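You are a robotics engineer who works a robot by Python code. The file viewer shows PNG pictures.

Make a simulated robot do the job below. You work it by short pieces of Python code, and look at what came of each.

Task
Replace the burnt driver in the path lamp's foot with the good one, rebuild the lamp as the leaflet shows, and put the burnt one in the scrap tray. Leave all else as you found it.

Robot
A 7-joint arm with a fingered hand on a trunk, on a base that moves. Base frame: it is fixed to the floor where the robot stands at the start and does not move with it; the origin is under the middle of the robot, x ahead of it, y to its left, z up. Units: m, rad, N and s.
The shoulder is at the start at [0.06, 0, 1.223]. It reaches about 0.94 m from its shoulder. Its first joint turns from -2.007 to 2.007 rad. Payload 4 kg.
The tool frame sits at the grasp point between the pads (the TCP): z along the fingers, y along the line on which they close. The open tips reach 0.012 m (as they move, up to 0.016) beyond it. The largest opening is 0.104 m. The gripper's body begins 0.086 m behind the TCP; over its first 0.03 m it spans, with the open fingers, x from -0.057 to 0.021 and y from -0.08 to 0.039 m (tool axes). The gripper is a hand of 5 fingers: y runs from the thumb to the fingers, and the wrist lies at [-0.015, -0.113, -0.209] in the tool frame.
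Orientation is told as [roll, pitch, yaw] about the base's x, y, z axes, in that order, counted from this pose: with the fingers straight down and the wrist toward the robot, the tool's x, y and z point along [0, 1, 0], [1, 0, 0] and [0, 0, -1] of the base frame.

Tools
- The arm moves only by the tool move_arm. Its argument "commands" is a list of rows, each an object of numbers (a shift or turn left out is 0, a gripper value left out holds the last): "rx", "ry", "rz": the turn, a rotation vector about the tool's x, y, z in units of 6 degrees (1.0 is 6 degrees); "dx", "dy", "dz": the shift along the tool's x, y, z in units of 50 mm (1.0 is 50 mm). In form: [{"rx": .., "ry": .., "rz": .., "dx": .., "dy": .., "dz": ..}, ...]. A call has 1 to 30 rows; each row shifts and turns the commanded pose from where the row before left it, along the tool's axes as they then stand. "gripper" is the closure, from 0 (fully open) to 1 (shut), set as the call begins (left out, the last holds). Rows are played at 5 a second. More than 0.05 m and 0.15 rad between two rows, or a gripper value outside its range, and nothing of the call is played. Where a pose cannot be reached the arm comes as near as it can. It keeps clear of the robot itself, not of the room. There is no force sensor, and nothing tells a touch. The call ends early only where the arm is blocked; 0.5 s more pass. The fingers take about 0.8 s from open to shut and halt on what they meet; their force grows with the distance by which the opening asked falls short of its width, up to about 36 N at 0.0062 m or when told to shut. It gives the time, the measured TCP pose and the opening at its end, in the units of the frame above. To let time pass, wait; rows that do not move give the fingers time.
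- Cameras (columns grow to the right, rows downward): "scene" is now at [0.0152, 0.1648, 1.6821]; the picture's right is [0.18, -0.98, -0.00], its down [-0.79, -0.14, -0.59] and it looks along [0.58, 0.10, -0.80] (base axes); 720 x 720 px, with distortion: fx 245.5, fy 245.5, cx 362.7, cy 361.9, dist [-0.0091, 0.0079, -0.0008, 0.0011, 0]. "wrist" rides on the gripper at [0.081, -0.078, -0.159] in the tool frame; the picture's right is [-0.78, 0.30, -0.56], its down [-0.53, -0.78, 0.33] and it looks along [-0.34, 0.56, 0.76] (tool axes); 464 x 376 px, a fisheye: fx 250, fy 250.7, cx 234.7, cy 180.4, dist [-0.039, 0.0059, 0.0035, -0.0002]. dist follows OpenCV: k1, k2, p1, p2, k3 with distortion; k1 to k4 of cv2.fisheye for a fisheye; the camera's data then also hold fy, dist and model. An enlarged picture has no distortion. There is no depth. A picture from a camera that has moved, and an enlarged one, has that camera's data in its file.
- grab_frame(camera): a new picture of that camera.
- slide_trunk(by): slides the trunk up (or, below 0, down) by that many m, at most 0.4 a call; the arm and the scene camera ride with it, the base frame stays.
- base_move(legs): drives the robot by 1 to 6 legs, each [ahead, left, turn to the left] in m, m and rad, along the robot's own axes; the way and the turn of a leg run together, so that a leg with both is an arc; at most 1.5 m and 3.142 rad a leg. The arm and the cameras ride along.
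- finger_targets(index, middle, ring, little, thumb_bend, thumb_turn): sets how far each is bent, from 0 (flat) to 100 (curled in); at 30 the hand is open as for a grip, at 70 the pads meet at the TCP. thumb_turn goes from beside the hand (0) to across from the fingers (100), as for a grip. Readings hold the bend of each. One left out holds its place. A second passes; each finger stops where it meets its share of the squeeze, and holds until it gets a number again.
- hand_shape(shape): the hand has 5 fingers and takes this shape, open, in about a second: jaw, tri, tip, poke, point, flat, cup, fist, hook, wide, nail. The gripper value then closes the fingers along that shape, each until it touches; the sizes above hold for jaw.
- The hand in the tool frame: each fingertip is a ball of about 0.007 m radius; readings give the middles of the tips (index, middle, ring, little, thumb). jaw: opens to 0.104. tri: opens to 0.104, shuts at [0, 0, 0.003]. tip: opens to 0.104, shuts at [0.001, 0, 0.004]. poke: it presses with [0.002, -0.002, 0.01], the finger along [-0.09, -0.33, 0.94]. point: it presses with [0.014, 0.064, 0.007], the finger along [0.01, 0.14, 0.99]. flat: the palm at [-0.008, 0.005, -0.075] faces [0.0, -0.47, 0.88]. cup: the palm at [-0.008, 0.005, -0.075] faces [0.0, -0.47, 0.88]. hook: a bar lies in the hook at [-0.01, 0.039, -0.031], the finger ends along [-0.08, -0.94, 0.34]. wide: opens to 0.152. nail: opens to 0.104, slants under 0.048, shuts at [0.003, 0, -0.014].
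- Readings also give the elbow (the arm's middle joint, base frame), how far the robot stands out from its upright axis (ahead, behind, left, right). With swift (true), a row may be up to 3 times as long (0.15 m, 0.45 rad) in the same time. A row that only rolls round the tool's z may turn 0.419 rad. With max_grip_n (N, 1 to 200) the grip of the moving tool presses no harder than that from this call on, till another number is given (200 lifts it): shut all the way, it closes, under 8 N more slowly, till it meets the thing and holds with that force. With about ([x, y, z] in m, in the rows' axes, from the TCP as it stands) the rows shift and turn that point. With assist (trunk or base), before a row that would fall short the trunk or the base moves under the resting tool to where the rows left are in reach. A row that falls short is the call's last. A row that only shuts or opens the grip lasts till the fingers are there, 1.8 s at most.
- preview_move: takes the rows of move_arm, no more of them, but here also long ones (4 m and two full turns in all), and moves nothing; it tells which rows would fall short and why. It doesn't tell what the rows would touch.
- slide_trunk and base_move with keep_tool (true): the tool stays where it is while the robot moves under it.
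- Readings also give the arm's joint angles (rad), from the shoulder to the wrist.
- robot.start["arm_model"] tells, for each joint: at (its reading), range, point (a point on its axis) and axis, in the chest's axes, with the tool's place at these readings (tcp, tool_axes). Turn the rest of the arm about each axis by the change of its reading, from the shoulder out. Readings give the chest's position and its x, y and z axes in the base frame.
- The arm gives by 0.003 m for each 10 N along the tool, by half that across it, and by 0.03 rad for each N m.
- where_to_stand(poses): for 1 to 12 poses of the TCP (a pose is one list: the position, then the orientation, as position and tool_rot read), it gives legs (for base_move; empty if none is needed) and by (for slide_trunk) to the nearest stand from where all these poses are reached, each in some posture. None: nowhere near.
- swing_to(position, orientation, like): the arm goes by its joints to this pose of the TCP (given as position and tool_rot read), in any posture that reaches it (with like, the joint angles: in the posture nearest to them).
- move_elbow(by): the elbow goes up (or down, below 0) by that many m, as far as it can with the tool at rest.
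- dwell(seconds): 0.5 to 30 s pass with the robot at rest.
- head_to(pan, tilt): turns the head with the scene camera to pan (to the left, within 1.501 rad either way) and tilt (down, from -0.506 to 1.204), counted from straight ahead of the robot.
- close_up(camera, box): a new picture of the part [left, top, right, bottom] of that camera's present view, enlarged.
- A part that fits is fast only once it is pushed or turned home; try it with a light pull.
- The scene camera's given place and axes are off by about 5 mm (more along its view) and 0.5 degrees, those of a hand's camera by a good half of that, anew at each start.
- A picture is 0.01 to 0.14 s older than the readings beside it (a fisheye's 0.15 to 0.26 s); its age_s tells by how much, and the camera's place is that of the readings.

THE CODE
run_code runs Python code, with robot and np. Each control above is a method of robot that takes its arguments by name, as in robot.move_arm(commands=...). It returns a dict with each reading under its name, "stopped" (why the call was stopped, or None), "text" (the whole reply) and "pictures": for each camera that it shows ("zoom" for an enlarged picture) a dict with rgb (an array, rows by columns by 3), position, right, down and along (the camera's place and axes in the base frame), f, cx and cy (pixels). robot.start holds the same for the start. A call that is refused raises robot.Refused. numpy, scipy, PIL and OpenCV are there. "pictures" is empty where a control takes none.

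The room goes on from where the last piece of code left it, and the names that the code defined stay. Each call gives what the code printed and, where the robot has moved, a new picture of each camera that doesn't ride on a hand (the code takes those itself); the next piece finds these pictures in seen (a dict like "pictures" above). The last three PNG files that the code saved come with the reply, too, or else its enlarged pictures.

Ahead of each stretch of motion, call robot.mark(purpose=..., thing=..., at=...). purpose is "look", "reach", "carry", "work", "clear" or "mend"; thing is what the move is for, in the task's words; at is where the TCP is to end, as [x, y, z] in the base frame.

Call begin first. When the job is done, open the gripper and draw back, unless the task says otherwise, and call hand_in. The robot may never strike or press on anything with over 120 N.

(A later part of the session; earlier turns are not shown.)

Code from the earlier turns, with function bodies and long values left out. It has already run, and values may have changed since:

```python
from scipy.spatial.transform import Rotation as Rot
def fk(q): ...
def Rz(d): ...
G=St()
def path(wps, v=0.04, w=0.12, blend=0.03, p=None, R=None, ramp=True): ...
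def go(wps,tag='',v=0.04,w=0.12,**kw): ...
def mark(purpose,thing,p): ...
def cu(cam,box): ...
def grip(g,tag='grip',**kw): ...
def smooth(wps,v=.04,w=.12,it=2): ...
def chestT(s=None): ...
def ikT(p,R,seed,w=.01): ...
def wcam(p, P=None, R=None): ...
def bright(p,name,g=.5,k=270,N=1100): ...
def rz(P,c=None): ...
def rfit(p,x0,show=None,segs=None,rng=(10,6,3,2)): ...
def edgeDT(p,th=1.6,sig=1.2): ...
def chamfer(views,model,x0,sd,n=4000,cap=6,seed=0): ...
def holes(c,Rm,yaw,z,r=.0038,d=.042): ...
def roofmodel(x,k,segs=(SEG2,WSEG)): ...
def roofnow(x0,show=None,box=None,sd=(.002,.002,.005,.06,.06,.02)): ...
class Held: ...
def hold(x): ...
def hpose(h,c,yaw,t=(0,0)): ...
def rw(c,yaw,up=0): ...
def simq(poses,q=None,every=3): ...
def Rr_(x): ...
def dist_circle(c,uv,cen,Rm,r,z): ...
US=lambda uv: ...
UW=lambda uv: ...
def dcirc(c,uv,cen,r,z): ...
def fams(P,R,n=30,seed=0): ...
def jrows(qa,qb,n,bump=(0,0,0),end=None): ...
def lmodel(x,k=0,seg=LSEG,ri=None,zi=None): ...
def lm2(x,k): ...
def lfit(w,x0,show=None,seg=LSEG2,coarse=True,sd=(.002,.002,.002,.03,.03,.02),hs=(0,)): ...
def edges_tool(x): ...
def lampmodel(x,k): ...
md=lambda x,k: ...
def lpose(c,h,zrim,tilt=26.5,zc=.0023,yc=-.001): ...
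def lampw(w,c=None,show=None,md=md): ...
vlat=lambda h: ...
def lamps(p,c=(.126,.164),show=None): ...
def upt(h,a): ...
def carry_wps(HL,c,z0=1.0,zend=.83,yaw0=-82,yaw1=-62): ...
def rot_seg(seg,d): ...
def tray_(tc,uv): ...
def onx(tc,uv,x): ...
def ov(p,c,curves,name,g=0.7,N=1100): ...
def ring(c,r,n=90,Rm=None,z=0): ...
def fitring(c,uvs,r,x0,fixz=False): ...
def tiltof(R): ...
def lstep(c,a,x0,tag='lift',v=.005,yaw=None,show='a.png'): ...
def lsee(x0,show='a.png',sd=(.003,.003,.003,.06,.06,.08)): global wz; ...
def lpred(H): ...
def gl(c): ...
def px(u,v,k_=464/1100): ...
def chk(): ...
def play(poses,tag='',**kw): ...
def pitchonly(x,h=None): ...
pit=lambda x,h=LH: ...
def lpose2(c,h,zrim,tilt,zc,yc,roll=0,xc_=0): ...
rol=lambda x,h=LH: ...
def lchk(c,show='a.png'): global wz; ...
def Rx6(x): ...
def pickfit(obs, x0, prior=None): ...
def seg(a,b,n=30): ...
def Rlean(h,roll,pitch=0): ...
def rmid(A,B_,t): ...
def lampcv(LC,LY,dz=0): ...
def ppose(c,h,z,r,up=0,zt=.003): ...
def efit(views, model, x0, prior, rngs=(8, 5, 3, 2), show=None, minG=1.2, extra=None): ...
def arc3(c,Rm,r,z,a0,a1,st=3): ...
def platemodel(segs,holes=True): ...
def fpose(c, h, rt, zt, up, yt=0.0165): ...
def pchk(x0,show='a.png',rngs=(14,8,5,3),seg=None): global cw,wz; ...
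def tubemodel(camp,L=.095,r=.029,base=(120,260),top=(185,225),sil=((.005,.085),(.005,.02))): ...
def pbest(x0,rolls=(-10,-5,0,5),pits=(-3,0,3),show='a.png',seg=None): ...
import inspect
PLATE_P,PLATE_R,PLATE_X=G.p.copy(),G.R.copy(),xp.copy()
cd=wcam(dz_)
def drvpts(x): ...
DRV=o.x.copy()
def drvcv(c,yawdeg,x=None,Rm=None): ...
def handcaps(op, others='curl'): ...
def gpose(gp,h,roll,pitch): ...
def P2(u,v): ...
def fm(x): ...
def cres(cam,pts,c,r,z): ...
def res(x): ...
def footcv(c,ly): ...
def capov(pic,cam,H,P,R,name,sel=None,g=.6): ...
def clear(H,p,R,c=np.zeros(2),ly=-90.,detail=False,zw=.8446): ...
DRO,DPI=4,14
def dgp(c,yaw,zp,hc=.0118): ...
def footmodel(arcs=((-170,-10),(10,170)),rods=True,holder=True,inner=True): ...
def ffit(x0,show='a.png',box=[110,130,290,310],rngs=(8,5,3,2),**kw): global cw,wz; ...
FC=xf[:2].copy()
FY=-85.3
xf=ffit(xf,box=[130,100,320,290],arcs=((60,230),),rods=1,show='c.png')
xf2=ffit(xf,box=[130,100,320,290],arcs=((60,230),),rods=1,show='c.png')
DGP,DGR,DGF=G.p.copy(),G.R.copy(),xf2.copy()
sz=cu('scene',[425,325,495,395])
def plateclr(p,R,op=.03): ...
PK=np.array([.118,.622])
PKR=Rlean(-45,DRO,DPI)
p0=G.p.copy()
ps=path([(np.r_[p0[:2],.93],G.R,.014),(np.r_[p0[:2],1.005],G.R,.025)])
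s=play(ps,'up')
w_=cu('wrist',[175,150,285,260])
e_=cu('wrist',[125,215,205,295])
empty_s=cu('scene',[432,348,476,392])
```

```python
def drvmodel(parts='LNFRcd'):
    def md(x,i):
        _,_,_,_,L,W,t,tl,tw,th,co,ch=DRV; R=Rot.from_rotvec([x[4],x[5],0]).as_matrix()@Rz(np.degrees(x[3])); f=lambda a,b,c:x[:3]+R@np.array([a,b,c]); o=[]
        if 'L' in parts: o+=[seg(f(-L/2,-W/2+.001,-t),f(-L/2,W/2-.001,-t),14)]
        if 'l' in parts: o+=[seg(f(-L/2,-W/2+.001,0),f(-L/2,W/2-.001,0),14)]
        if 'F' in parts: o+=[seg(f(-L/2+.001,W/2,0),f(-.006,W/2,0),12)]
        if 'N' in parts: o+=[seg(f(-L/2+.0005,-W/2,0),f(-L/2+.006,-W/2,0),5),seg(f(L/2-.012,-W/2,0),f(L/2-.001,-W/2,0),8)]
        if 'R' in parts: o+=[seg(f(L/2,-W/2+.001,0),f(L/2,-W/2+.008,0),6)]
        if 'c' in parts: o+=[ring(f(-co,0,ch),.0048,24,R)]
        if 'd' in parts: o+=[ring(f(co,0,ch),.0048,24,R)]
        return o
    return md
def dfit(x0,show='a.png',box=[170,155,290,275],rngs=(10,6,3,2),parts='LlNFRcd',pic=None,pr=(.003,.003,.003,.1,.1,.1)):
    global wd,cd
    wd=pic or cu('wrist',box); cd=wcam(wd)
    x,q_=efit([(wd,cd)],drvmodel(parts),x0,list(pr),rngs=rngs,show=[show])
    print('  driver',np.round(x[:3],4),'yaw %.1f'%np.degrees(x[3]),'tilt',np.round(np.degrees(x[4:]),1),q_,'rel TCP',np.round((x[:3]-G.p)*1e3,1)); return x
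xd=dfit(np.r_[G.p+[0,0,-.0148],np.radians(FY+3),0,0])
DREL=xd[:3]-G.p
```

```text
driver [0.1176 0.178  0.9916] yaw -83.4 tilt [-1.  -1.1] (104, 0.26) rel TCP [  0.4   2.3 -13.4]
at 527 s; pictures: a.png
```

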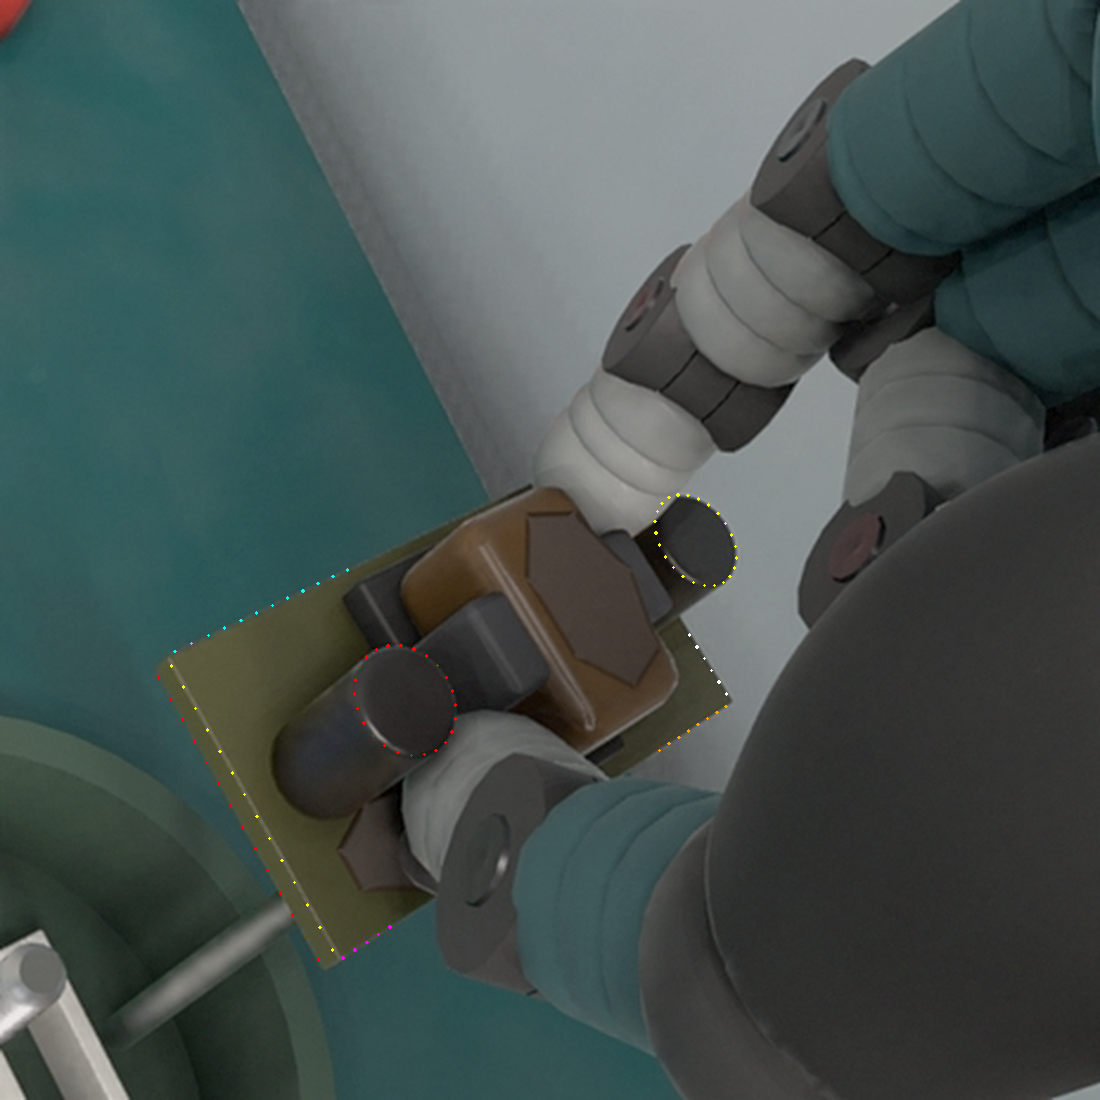

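```python
ps=smooth([(np.array([.112,.28,1.0]),G.R),(np.array([.11,.58,.965]),PKR),(np.r_[PK,.925],PKR,.035),(np.r_[PK,.86],PKR,.025),(np.r_[PK,.826],PKR,.012)],v=.045,it=1)
print(min(plateclr(p_,R_) for p_,R_ in ps)); simq(ps,every=6)
s=play(ps,'carry')
xd=dfit(np.r_[G.p+DREL,xd[3],xd[4],xd[5]],box=[150,160,290,300],rngs=(6,3,2))
bright(wd,'b.png',g=.5)
sz=cu('scene',[320,350,400,430]); bright(sz,'c.png',g=.6)
```

```text
(np.float64(16.4), np.str_('i1'))
0 [0.116 0.202 1.004] [ 0.11  0.76 -0.03  1.83  0.44 -0.36 -0.18] 0.0 elb [-0.17  0.39  1.48] wr [-0.02  0.3   1.18]
6 [0.111 0.452 0.98 ] [-0.48  0.75  0.02  2.02  1.15 -0.69 -0.36] 0.0 elb [-0.15  0.53  1.48] wr [-0.02  0.55  1.15]
12 [0.118 0.622 0.896] [-0.77  1.06  0.16  1.73  1.46 -0.94 -0.39] 0.0 elb [-0.1   0.62  1.39] wr [-0.01  0.72  1.07]
17 [0.118 0.622 0.826] [-0.79  1.25  0.13  1.62  1.39 -0.94 -0.29] 0.0 elb [-0.08  0.64  1.33] wr [-0.01  0.72  1.  ]
carry t 530.8 stop None pos [0.1182 0.6216 0.8252] err mm [ 0.2 -0.4 -0.8] rot [ 0.11 -0.05  0.01] open 0.0235 q [-0.81  1.24  0.11  1.63  1.4  -0.91 -0.27] elb [-0.08  0.65  1.34]
  driver [0.1186 0.6241 0.8129] yaw -81.5 tilt [-1.4 -0.8] (105, 0.24) rel TCP [  0.6   2.1 -13.1]
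at 531 s; pictures: scene, a.png, b.png, c.png
```

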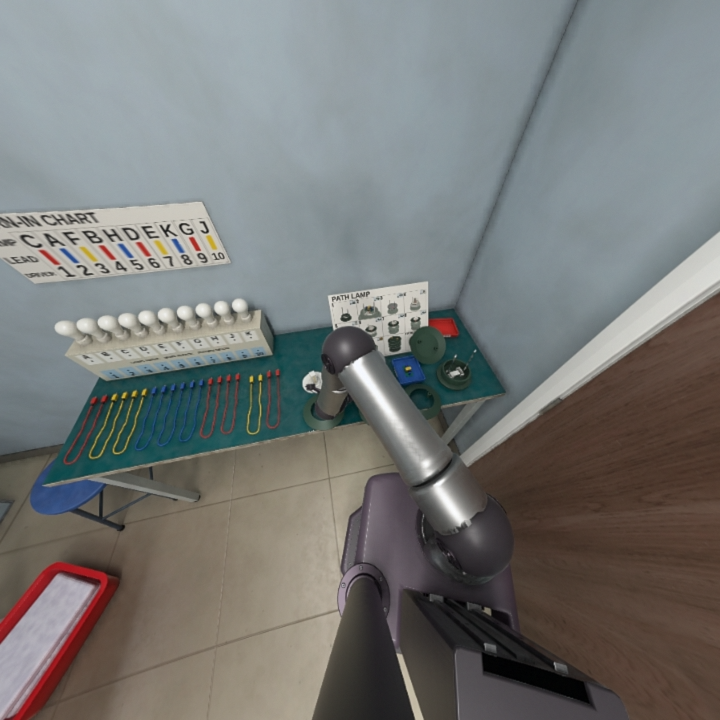

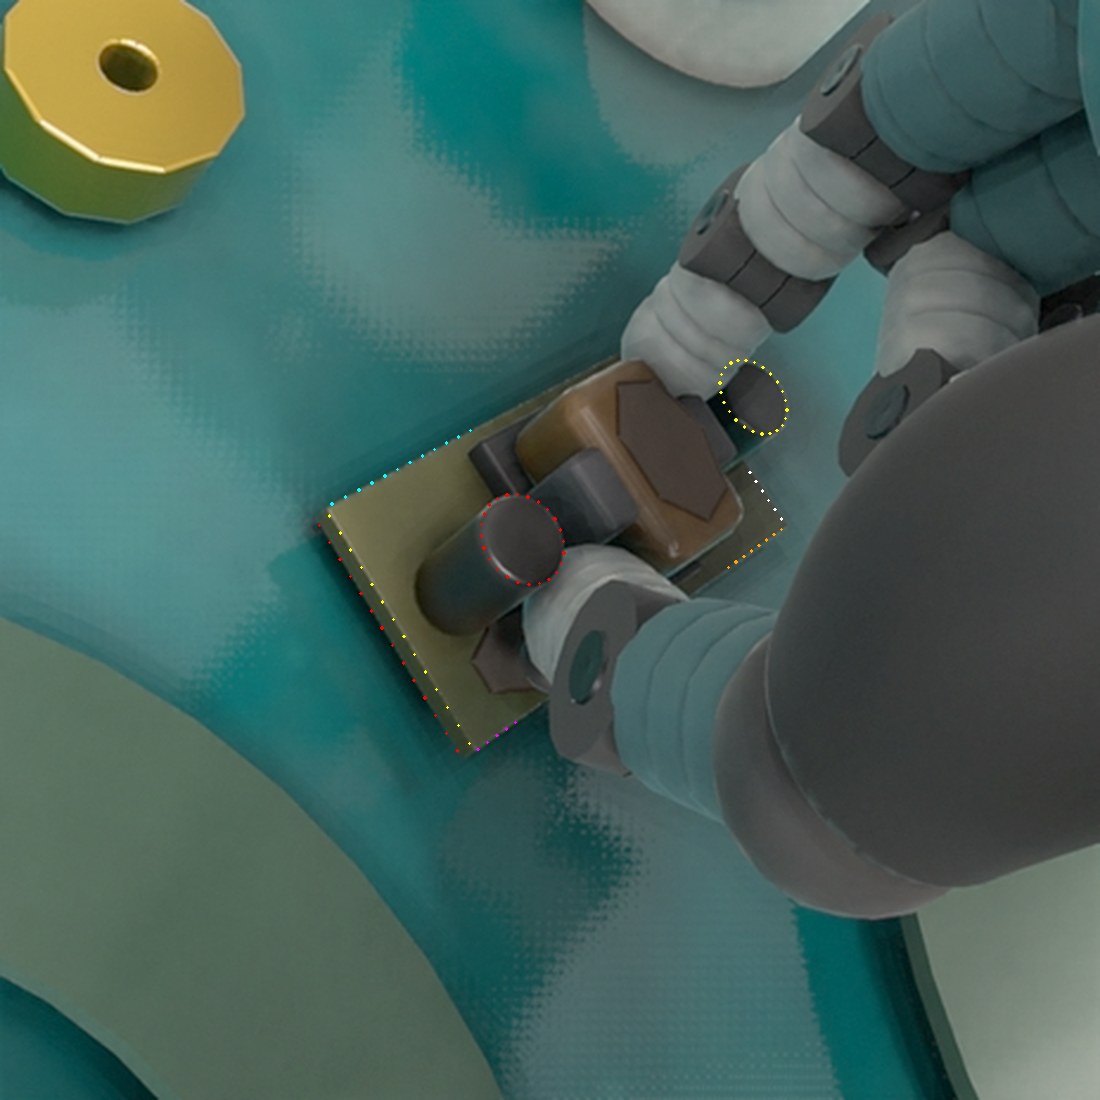

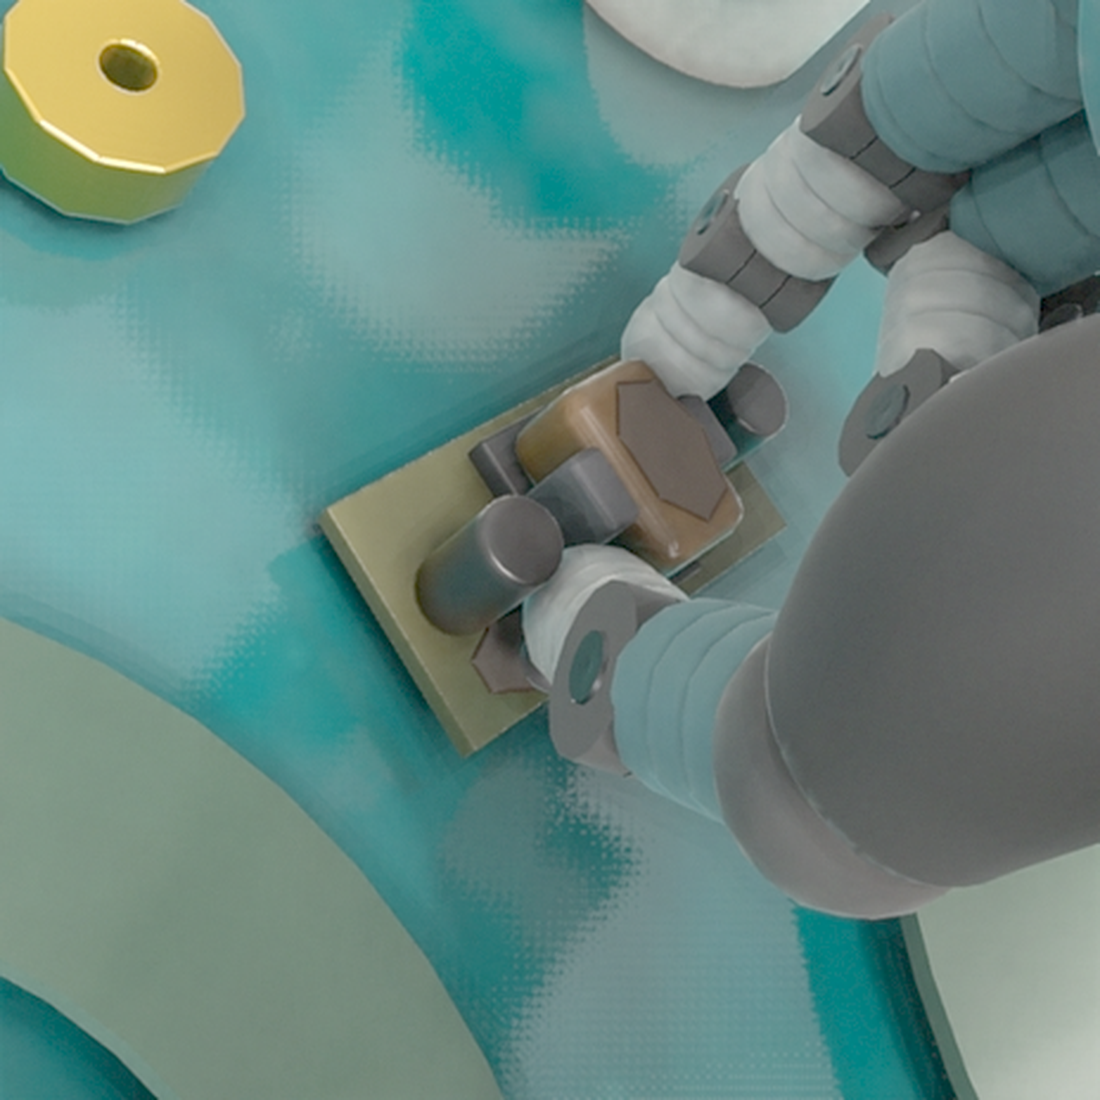

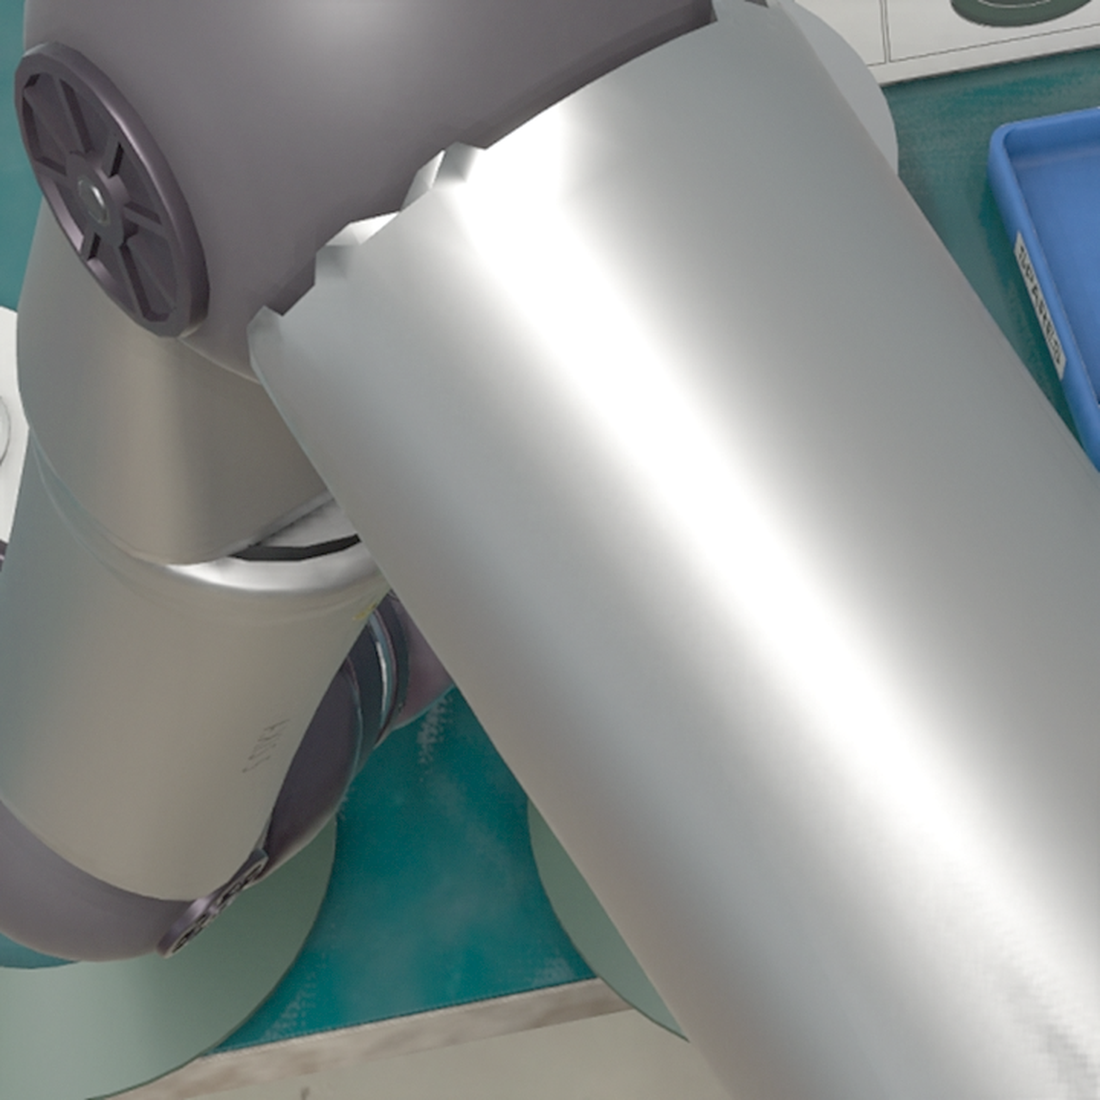

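```python
s=go([(G.p+[0,0,-.0052],G.R)],'set',v=.003)
BURNT_P,BURNT_R=G.p.copy(),G.R.copy()
mark('clear','burnt driver',G.p+[0,0,.1])
s=grip(.66)
xb=dfit(np.r_[G.p+DREL,xd[3],0,0],box=[150,160,290,300],rngs=(6,3,2),show='b.png'); BURNT_X=xb.copy()
GDc=np.array([.1797,.362]); GR=Rlean(0.4+90-52.5,DRO,DPI)
ps=smooth([(np.r_[PK,.86],PKR,.025),(np.r_[PK,.94],PKR),(np.array([.115,.52,.96]),rmid(PKR,GR,.4) if 'a' in str(inspect.signature(rmid)) else PKR),(np.array([.16,.38,.93]),GR),(np.r_[GDc,.87],GR,.03)],v=.045,w=.14,it=1)
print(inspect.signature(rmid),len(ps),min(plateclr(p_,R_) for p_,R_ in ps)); q_=simq(ps,every=4)
```

```text
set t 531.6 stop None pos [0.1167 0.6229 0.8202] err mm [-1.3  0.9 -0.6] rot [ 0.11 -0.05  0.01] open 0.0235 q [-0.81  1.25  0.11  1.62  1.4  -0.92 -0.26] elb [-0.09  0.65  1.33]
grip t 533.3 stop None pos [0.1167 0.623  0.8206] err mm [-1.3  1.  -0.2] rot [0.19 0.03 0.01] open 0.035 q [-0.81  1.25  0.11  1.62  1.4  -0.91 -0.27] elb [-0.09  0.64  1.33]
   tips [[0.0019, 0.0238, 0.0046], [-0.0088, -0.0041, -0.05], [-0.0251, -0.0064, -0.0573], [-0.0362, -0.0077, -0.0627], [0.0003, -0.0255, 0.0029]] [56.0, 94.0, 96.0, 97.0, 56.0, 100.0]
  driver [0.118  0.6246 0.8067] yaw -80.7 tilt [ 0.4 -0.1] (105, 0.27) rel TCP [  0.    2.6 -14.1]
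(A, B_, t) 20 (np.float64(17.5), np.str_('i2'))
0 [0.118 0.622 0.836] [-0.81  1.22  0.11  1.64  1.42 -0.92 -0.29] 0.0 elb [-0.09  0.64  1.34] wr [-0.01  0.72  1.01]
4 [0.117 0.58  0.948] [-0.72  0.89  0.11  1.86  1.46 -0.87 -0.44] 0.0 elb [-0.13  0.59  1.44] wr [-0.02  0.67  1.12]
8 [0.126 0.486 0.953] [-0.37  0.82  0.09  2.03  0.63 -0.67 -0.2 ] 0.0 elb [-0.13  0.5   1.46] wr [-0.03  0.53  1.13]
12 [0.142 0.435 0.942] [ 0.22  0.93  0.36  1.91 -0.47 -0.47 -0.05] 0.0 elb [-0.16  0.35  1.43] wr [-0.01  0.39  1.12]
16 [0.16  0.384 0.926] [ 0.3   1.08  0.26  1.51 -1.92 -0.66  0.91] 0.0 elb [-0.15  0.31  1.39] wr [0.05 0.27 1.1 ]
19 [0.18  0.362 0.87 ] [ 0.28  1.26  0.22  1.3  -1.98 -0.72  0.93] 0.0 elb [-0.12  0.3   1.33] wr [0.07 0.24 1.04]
at 533 s; pictures: scene, b.png
```

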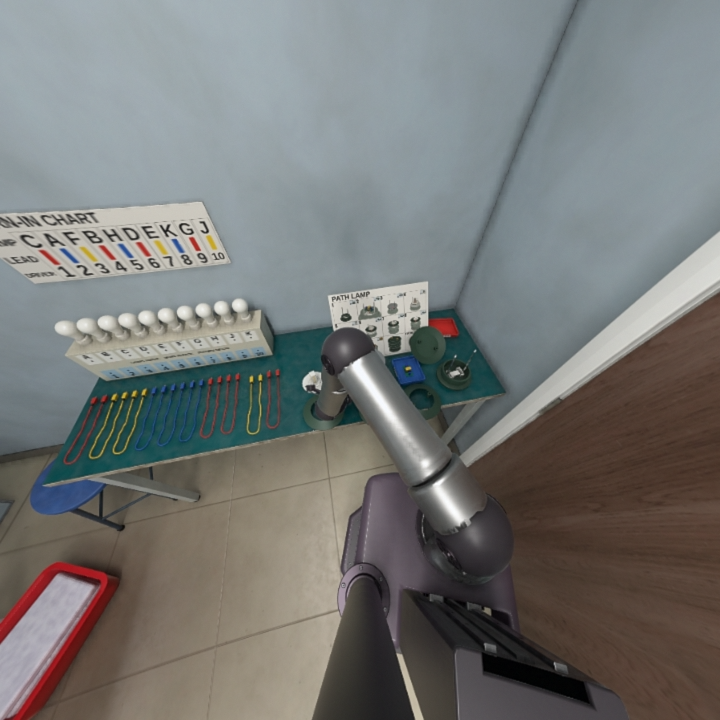

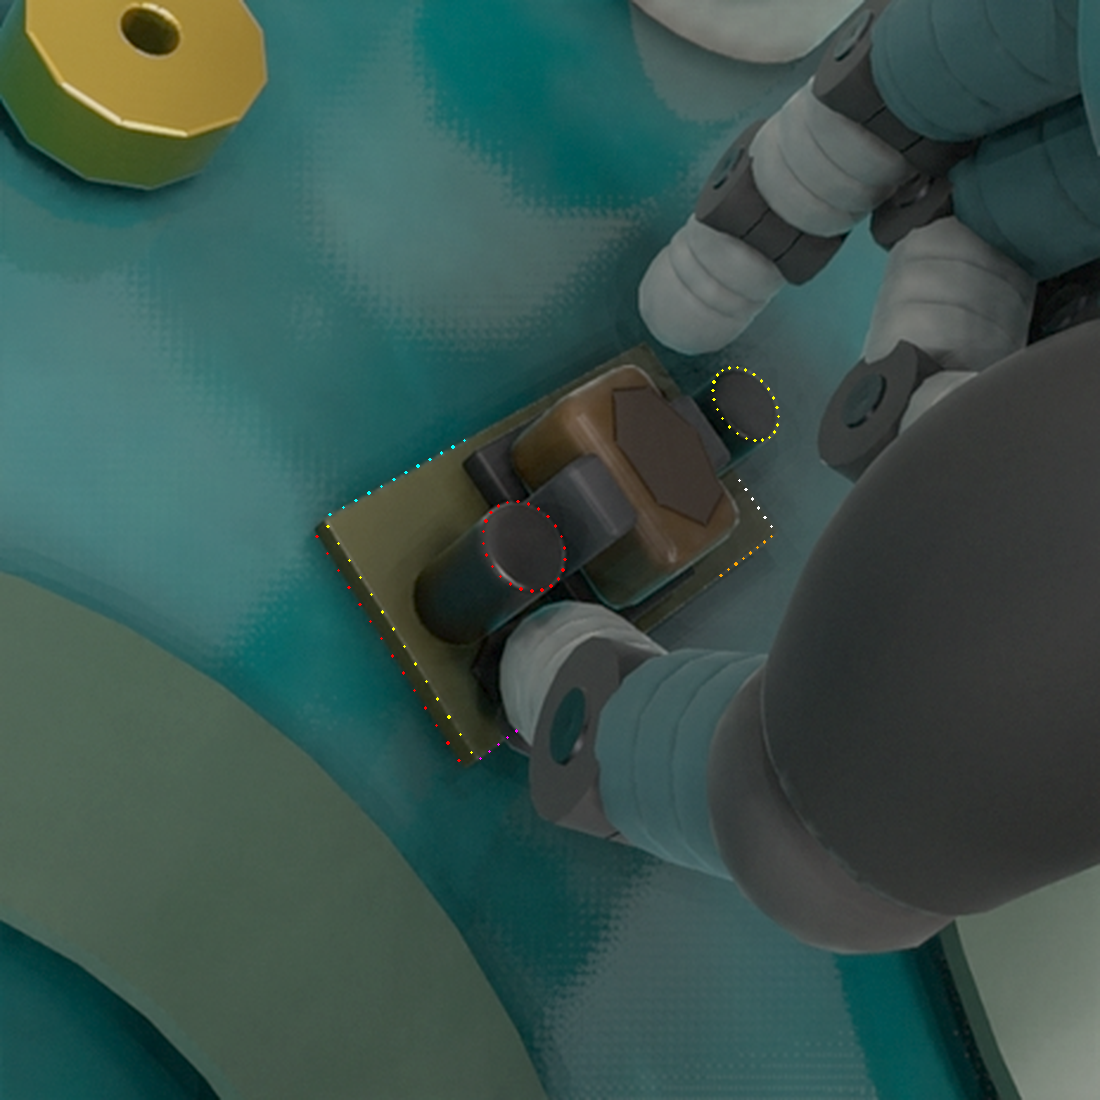

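```python
for ro in(4,2):
    gp_,gR_=gpose([*GDc,.8091+.0118],37.9,ro,DPI)
    print(ro,clear(handcaps(.03),gp_,gR_,FC,FY,True,.846), np.round(gp_+gR_@[-.015,-.113,-.209],3))
qq,e=ikT(gp_,gR_,q_); J=fk(qq)[2]@G.cR.T+chestT(); print(np.round(J,3))
print(np.round((J-gp_)@gR_,3))
print(min(clear(handcaps(.035),p_,R_,FC,FY,False,.846) for p_,R_ in ps))
```

```text
4 {'rodR': (75.9, 'wrist'), 'rodL': (1.8, 'wrist'), 'wall': (70.1, 'wrist')} [0.069 0.241 0.999]
2 {'rodR': (81.9, 'wrist'), 'rodL': (7.2, 'wrist'), 'wall': (72.3, 'wrist')} [0.066 0.246 1.   ]
[[-0.387  0.506  1.123]
 [-0.386  0.506  1.223]
 [-0.306  0.442  1.244]
 [-0.119  0.291  1.294]
 [-0.06   0.277  1.2  ]
 [ 0.065  0.246  1.   ]
 [ 0.107  0.281  0.956]]
[[ 0.472 -0.279 -0.36 ]
 [ 0.475 -0.254 -0.457]
 [ 0.376 -0.225 -0.475]
 [ 0.144 -0.158 -0.518]
 [ 0.093 -0.144 -0.419]
 [-0.015 -0.113 -0.209]
 [-0.015 -0.071 -0.153]]
0.02147199272669677
at 533 s; pictures: none, as the robot has not moved
```

```python
GR=Rlean(37.9,1,DPI)
ps=smooth([(np.r_[PK,.86],PKR,.025),(np.r_[PK,.94],PKR),(np.array([.115,.52,.96]),rmid(PKR,GR,.4)),(np.array([.16,.38,.93]),GR),(np.r_[GDc,.853],GR,.025)],v=.045,w=.14,it=1)
mark('reach','good driver',[*GDc,.824])
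s=play(ps,'to good')
xg=dfit(np.r_[GDc,.8091,0.007,0,0],box=[130,170,270,310],rngs=(14,8,4,2),parts='LlFcd',pr=(.004,.004,.002,.05,.01,.01))
sz=cu('scene',[395,330,485,420]); bright(sz,'b.png',g=.6)
```

```text
to good t 537.5 stop None pos [0.1784 0.3629 0.8561] err mm [-1.3  0.9  3.1] rot [ 0.05  0.21 -0.09] open 0.0359 q [ 0.31  1.28  0.27  1.34 -1.95 -0.65  0.82] elb [-0.13  0.29  1.33]
  driver [0.1809 0.3596 0.8071] yaw 0.0 tilt [-0.4  0.2] (87, 0.24) rel TCP [  1.2  -2.4 -45.9]
at 538 s; pictures: scene, a.png, b.png
```

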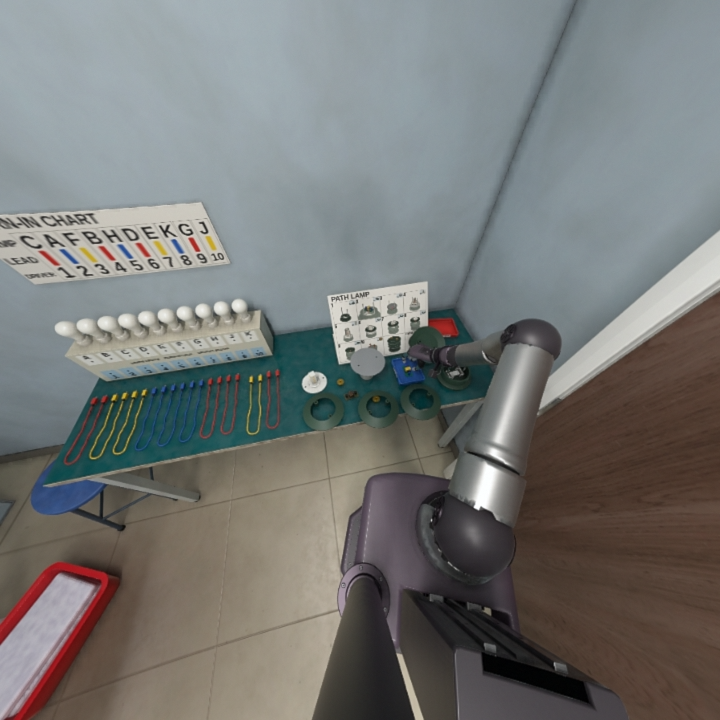

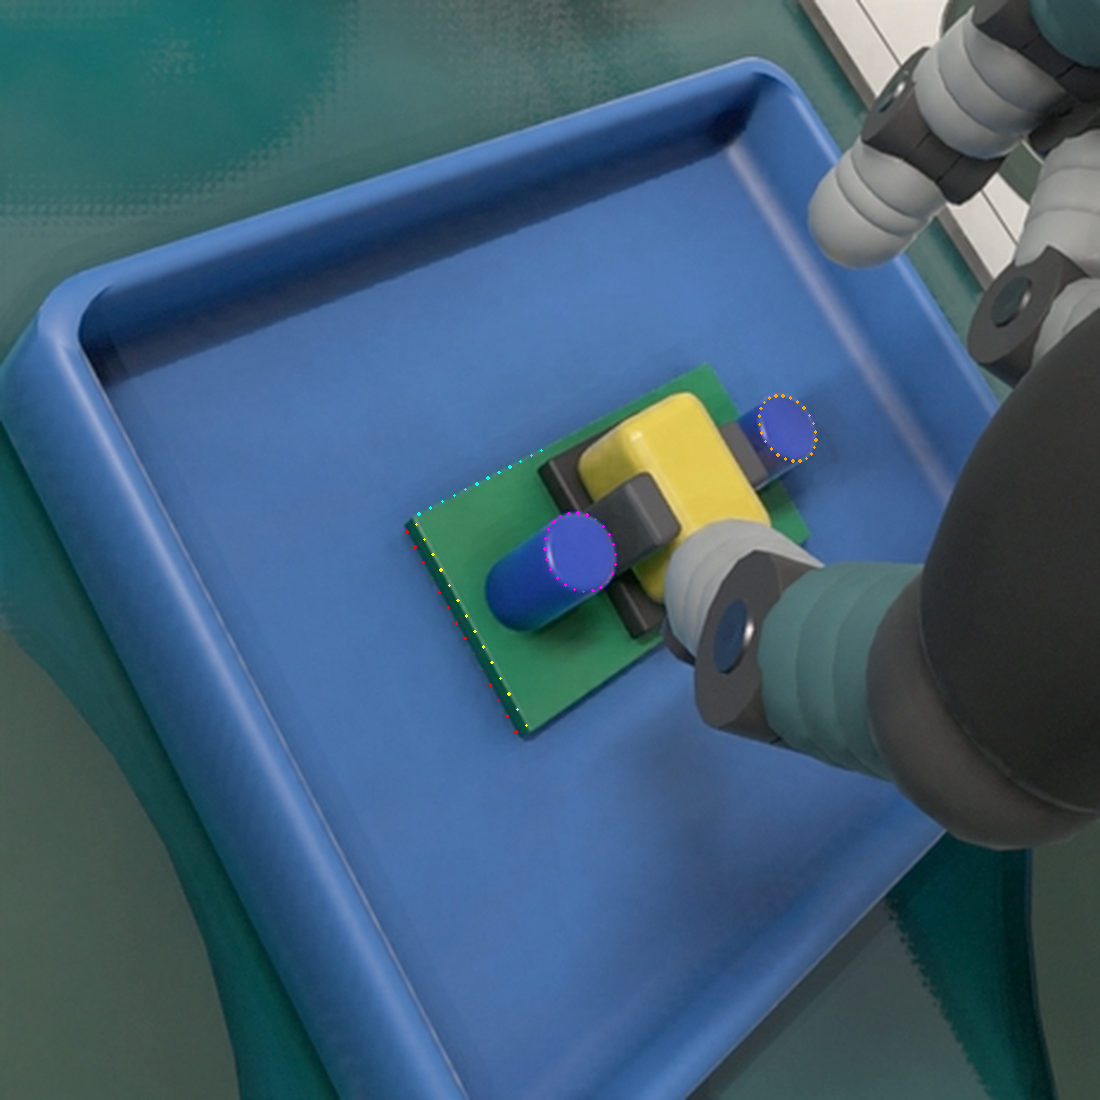

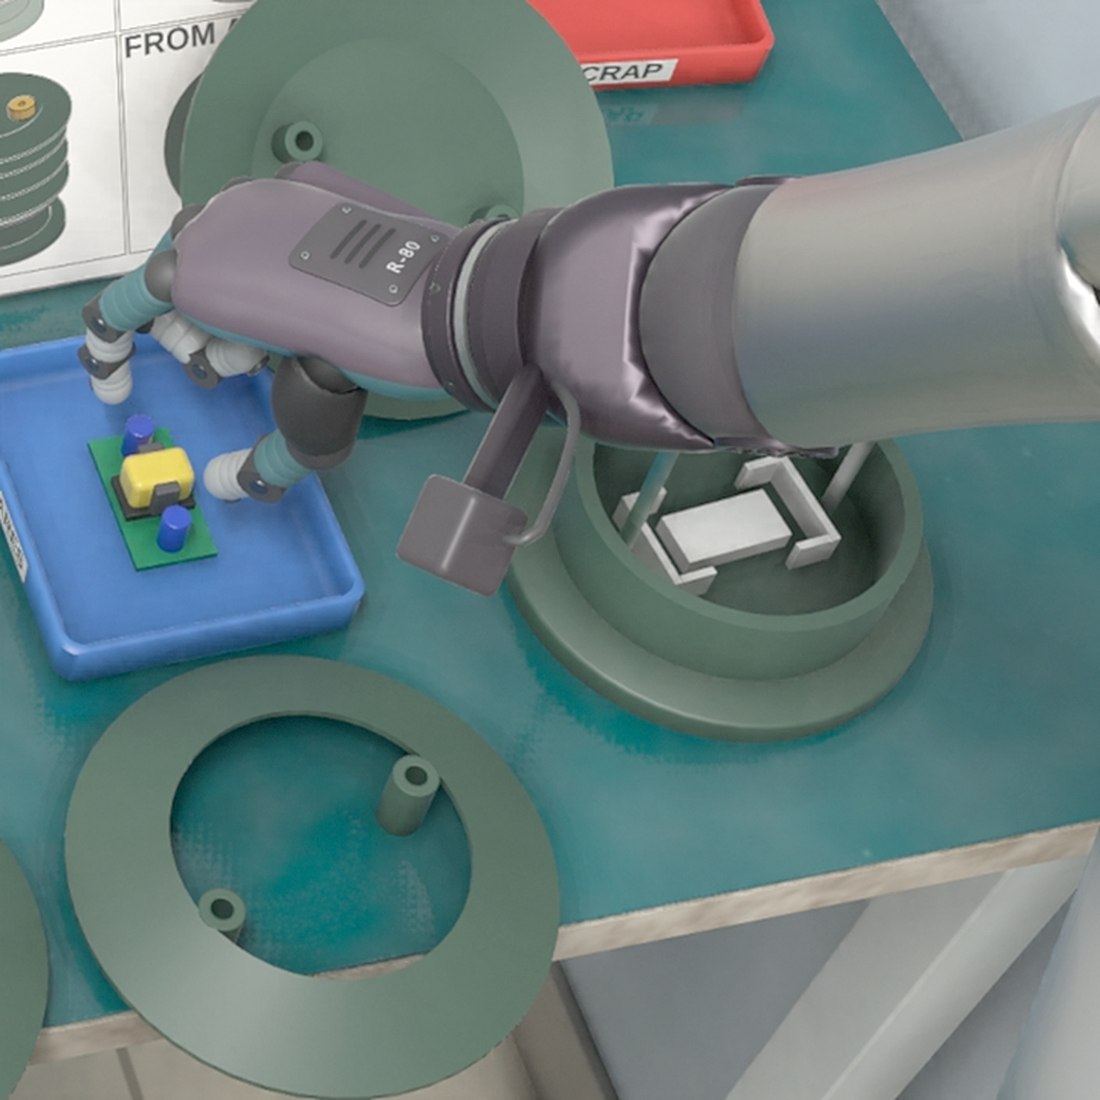

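```python
DT=DREL@DGR; print(DT)
GR=Rlean(0-52.5+90,1,DPI)
tp=xg[:3]-GR@DT+[0,0,.0025]; print(tp)
s=go([(np.r_[tp[:2],.842],GR,.008),(tp,GR,.006)],'down',gripper=.70)
xg=dfit(xg,box=[150,160,290,300],rngs=(12,6,3,2),parts='LlNFRcd',pr=(.004,.004,.003,.05,.01,.01))
print('want',np.round(xg[:3]-GR@DT-G.p,4))
sz=cu('scene',[395,330,485,420]); bright(sz,'b.png',g=.6)
```

```text
[ 0.001  -0.0045  0.0128]
[0.1826 0.3594 0.8231]
down t 539.1 stop None pos [0.1832 0.359  0.8262] err mm [ 0.6 -0.4  3.1] rot [0.01 0.17 0.18] open 0.0287 q [ 0.3   1.36  0.26  1.25 -1.94 -0.66  0.8 ] elb [-0.12  0.29  1.3 ]
  driver [0.1788 0.3615 0.8081] yaw -0.1 tilt [0.  0.2] (107, 0.24) rel TCP [ -3.9   2.1 -15. ]
want [-0.0021  0.0019 -0.0015]
at 539 s; pictures: scene, a.png, b.png
```

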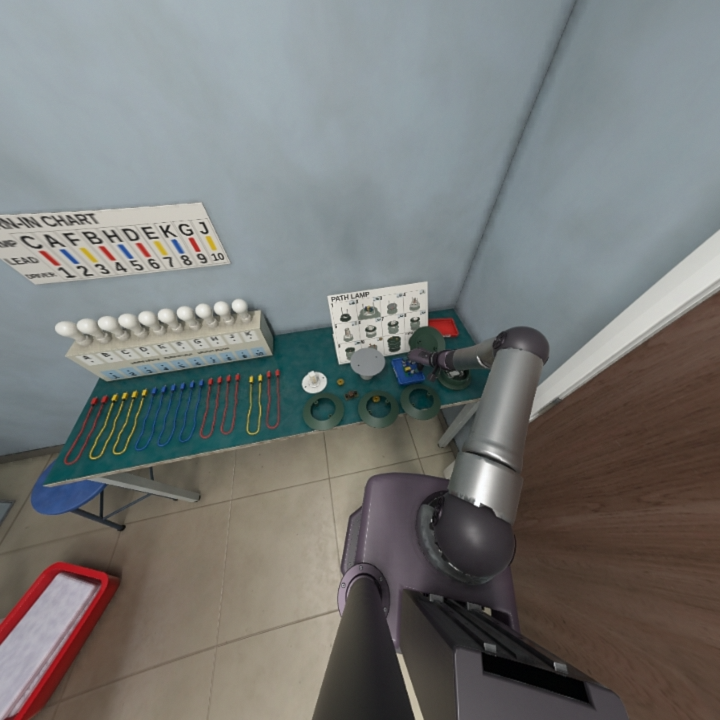

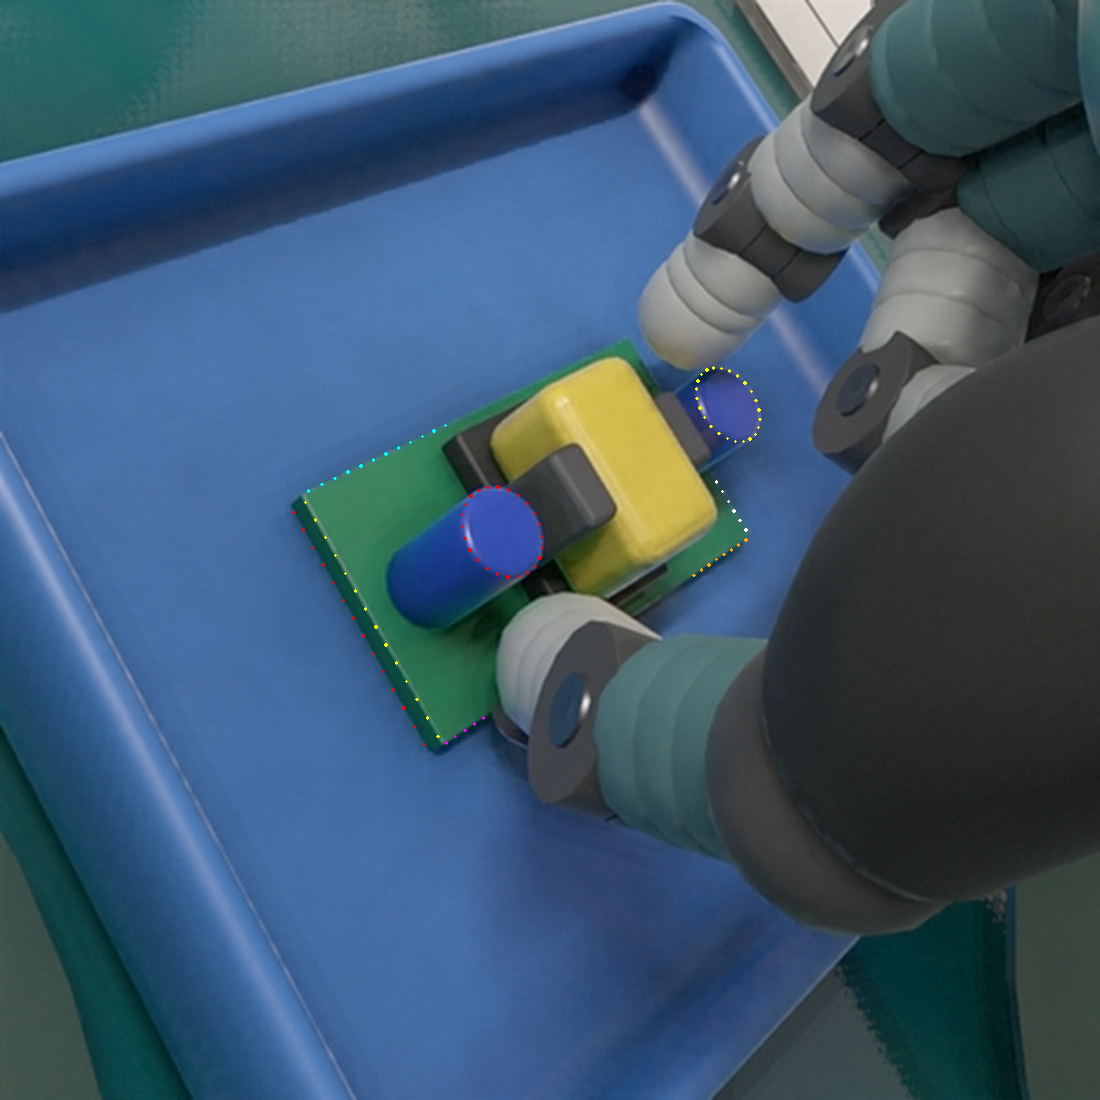

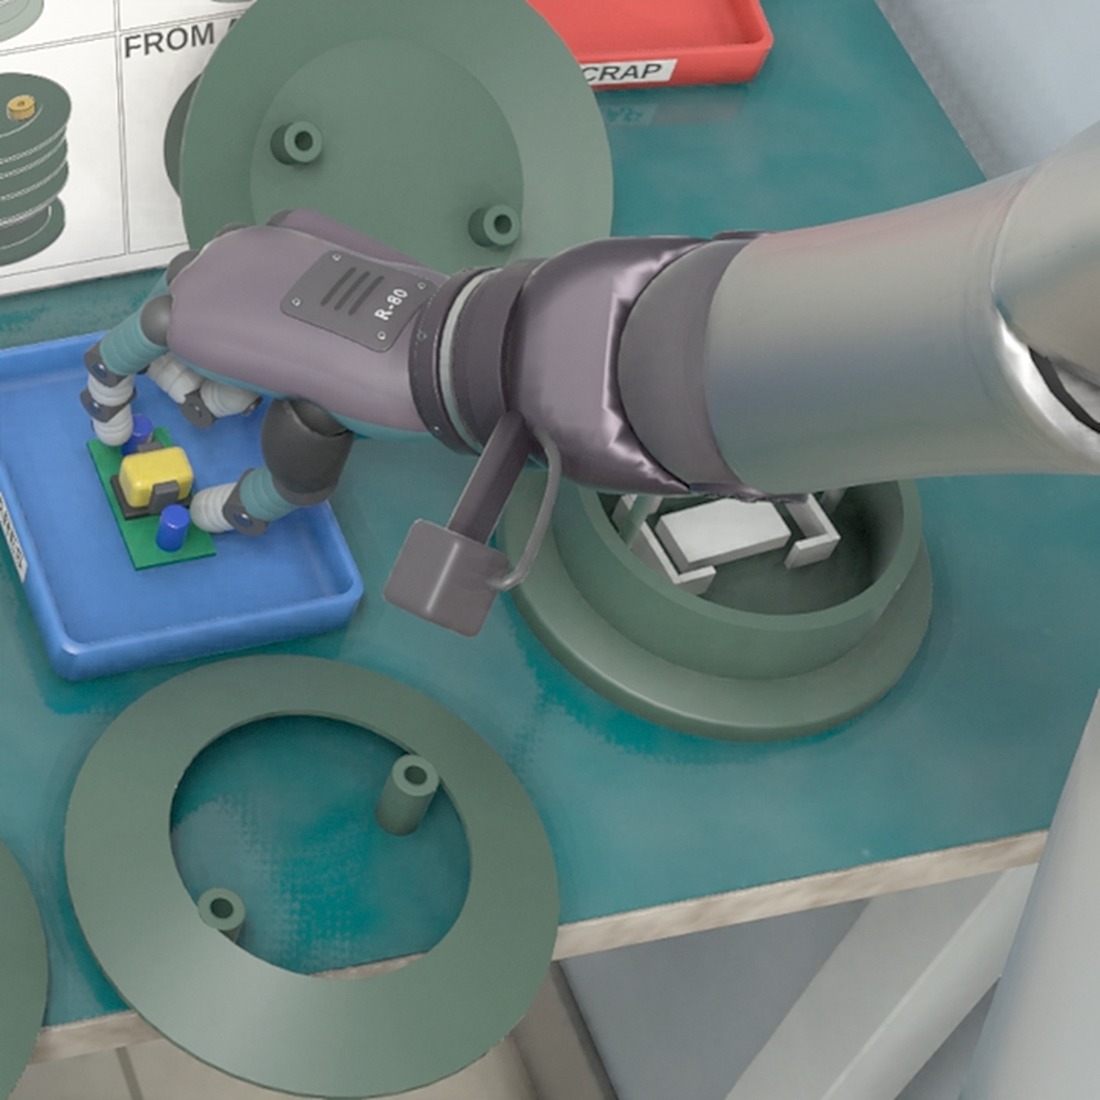

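```python
s=go([(G.p+[-.0018,.0017,-.0015],G.R)],'fine')
s=grip(1.0,max_grip_n=8)
mark('carry','good driver',[*FC,.842])
s=go([(G.p+[0,0,.03],G.R)],'lift',v=.008)
xg=dfit(np.r_[G.p+G.R@DT,0.02,0,0],box=[160,155,290,285],rngs=(12,6,3,2))
print(s['fingertips'],(xg[:3]-G.p)@G.R)
```

```text
fine t 539.7 stop None pos [0.1821 0.3584 0.8254] err mm [ 1.3 -2.7  3.8] rot [-0.03  0.22  0.18] open 0.0299 q [ 0.3   1.36  0.25  1.26 -1.94 -0.66  0.8 ] elb [-0.12  0.29  1.3 ]
grip t 540.6 stop None pos [0.1823 0.3598 0.8238] err mm [ 1.5 -1.4  2.2] rot [-0.03  0.22  0.18] open 0.0164 q [ 0.3   1.36  0.26  1.26 -1.94 -0.66  0.8 ] elb [-0.12  0.29  1.3 ]
   tips [[0.0004, 0.0184, 0.0054], [-0.0091, -0.004, -0.0461], [-0.0254, -0.0074, -0.0558], [-0.0364, -0.008, -0.062], [0.0002, -0.0182, 0.0033]] [60.0, 93.0, 95.0, 96.0, 63.0, 100.0]
lift t 542.1 stop None pos [0.1819 0.3613 0.8513] err mm [ 1.   0.2 -0.3] rot [0.01 0.17 0.18] open 0.0164 q [ 0.31  1.3   0.27  1.31 -1.96 -0.65  0.83] elb [-0.13  0.29  1.32]
  driver [0.1812 0.3613 0.8344] yaw 1.4 tilt [ 1.1 -1.2] (88, 0.29) rel TCP [  0.3   0.2 -17.2]
[[0.0007, 0.0156, 0.0053], [-0.0078, -0.0032, -0.0556], [-0.0248, -0.0061, -0.0628], [-0.0364, -0.0075, -0.0687], [0.0002, -0.019, 0.0032]] [-0.0004 -0.0038  0.0168]
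at 542 s; pictures: scene, a.png
```

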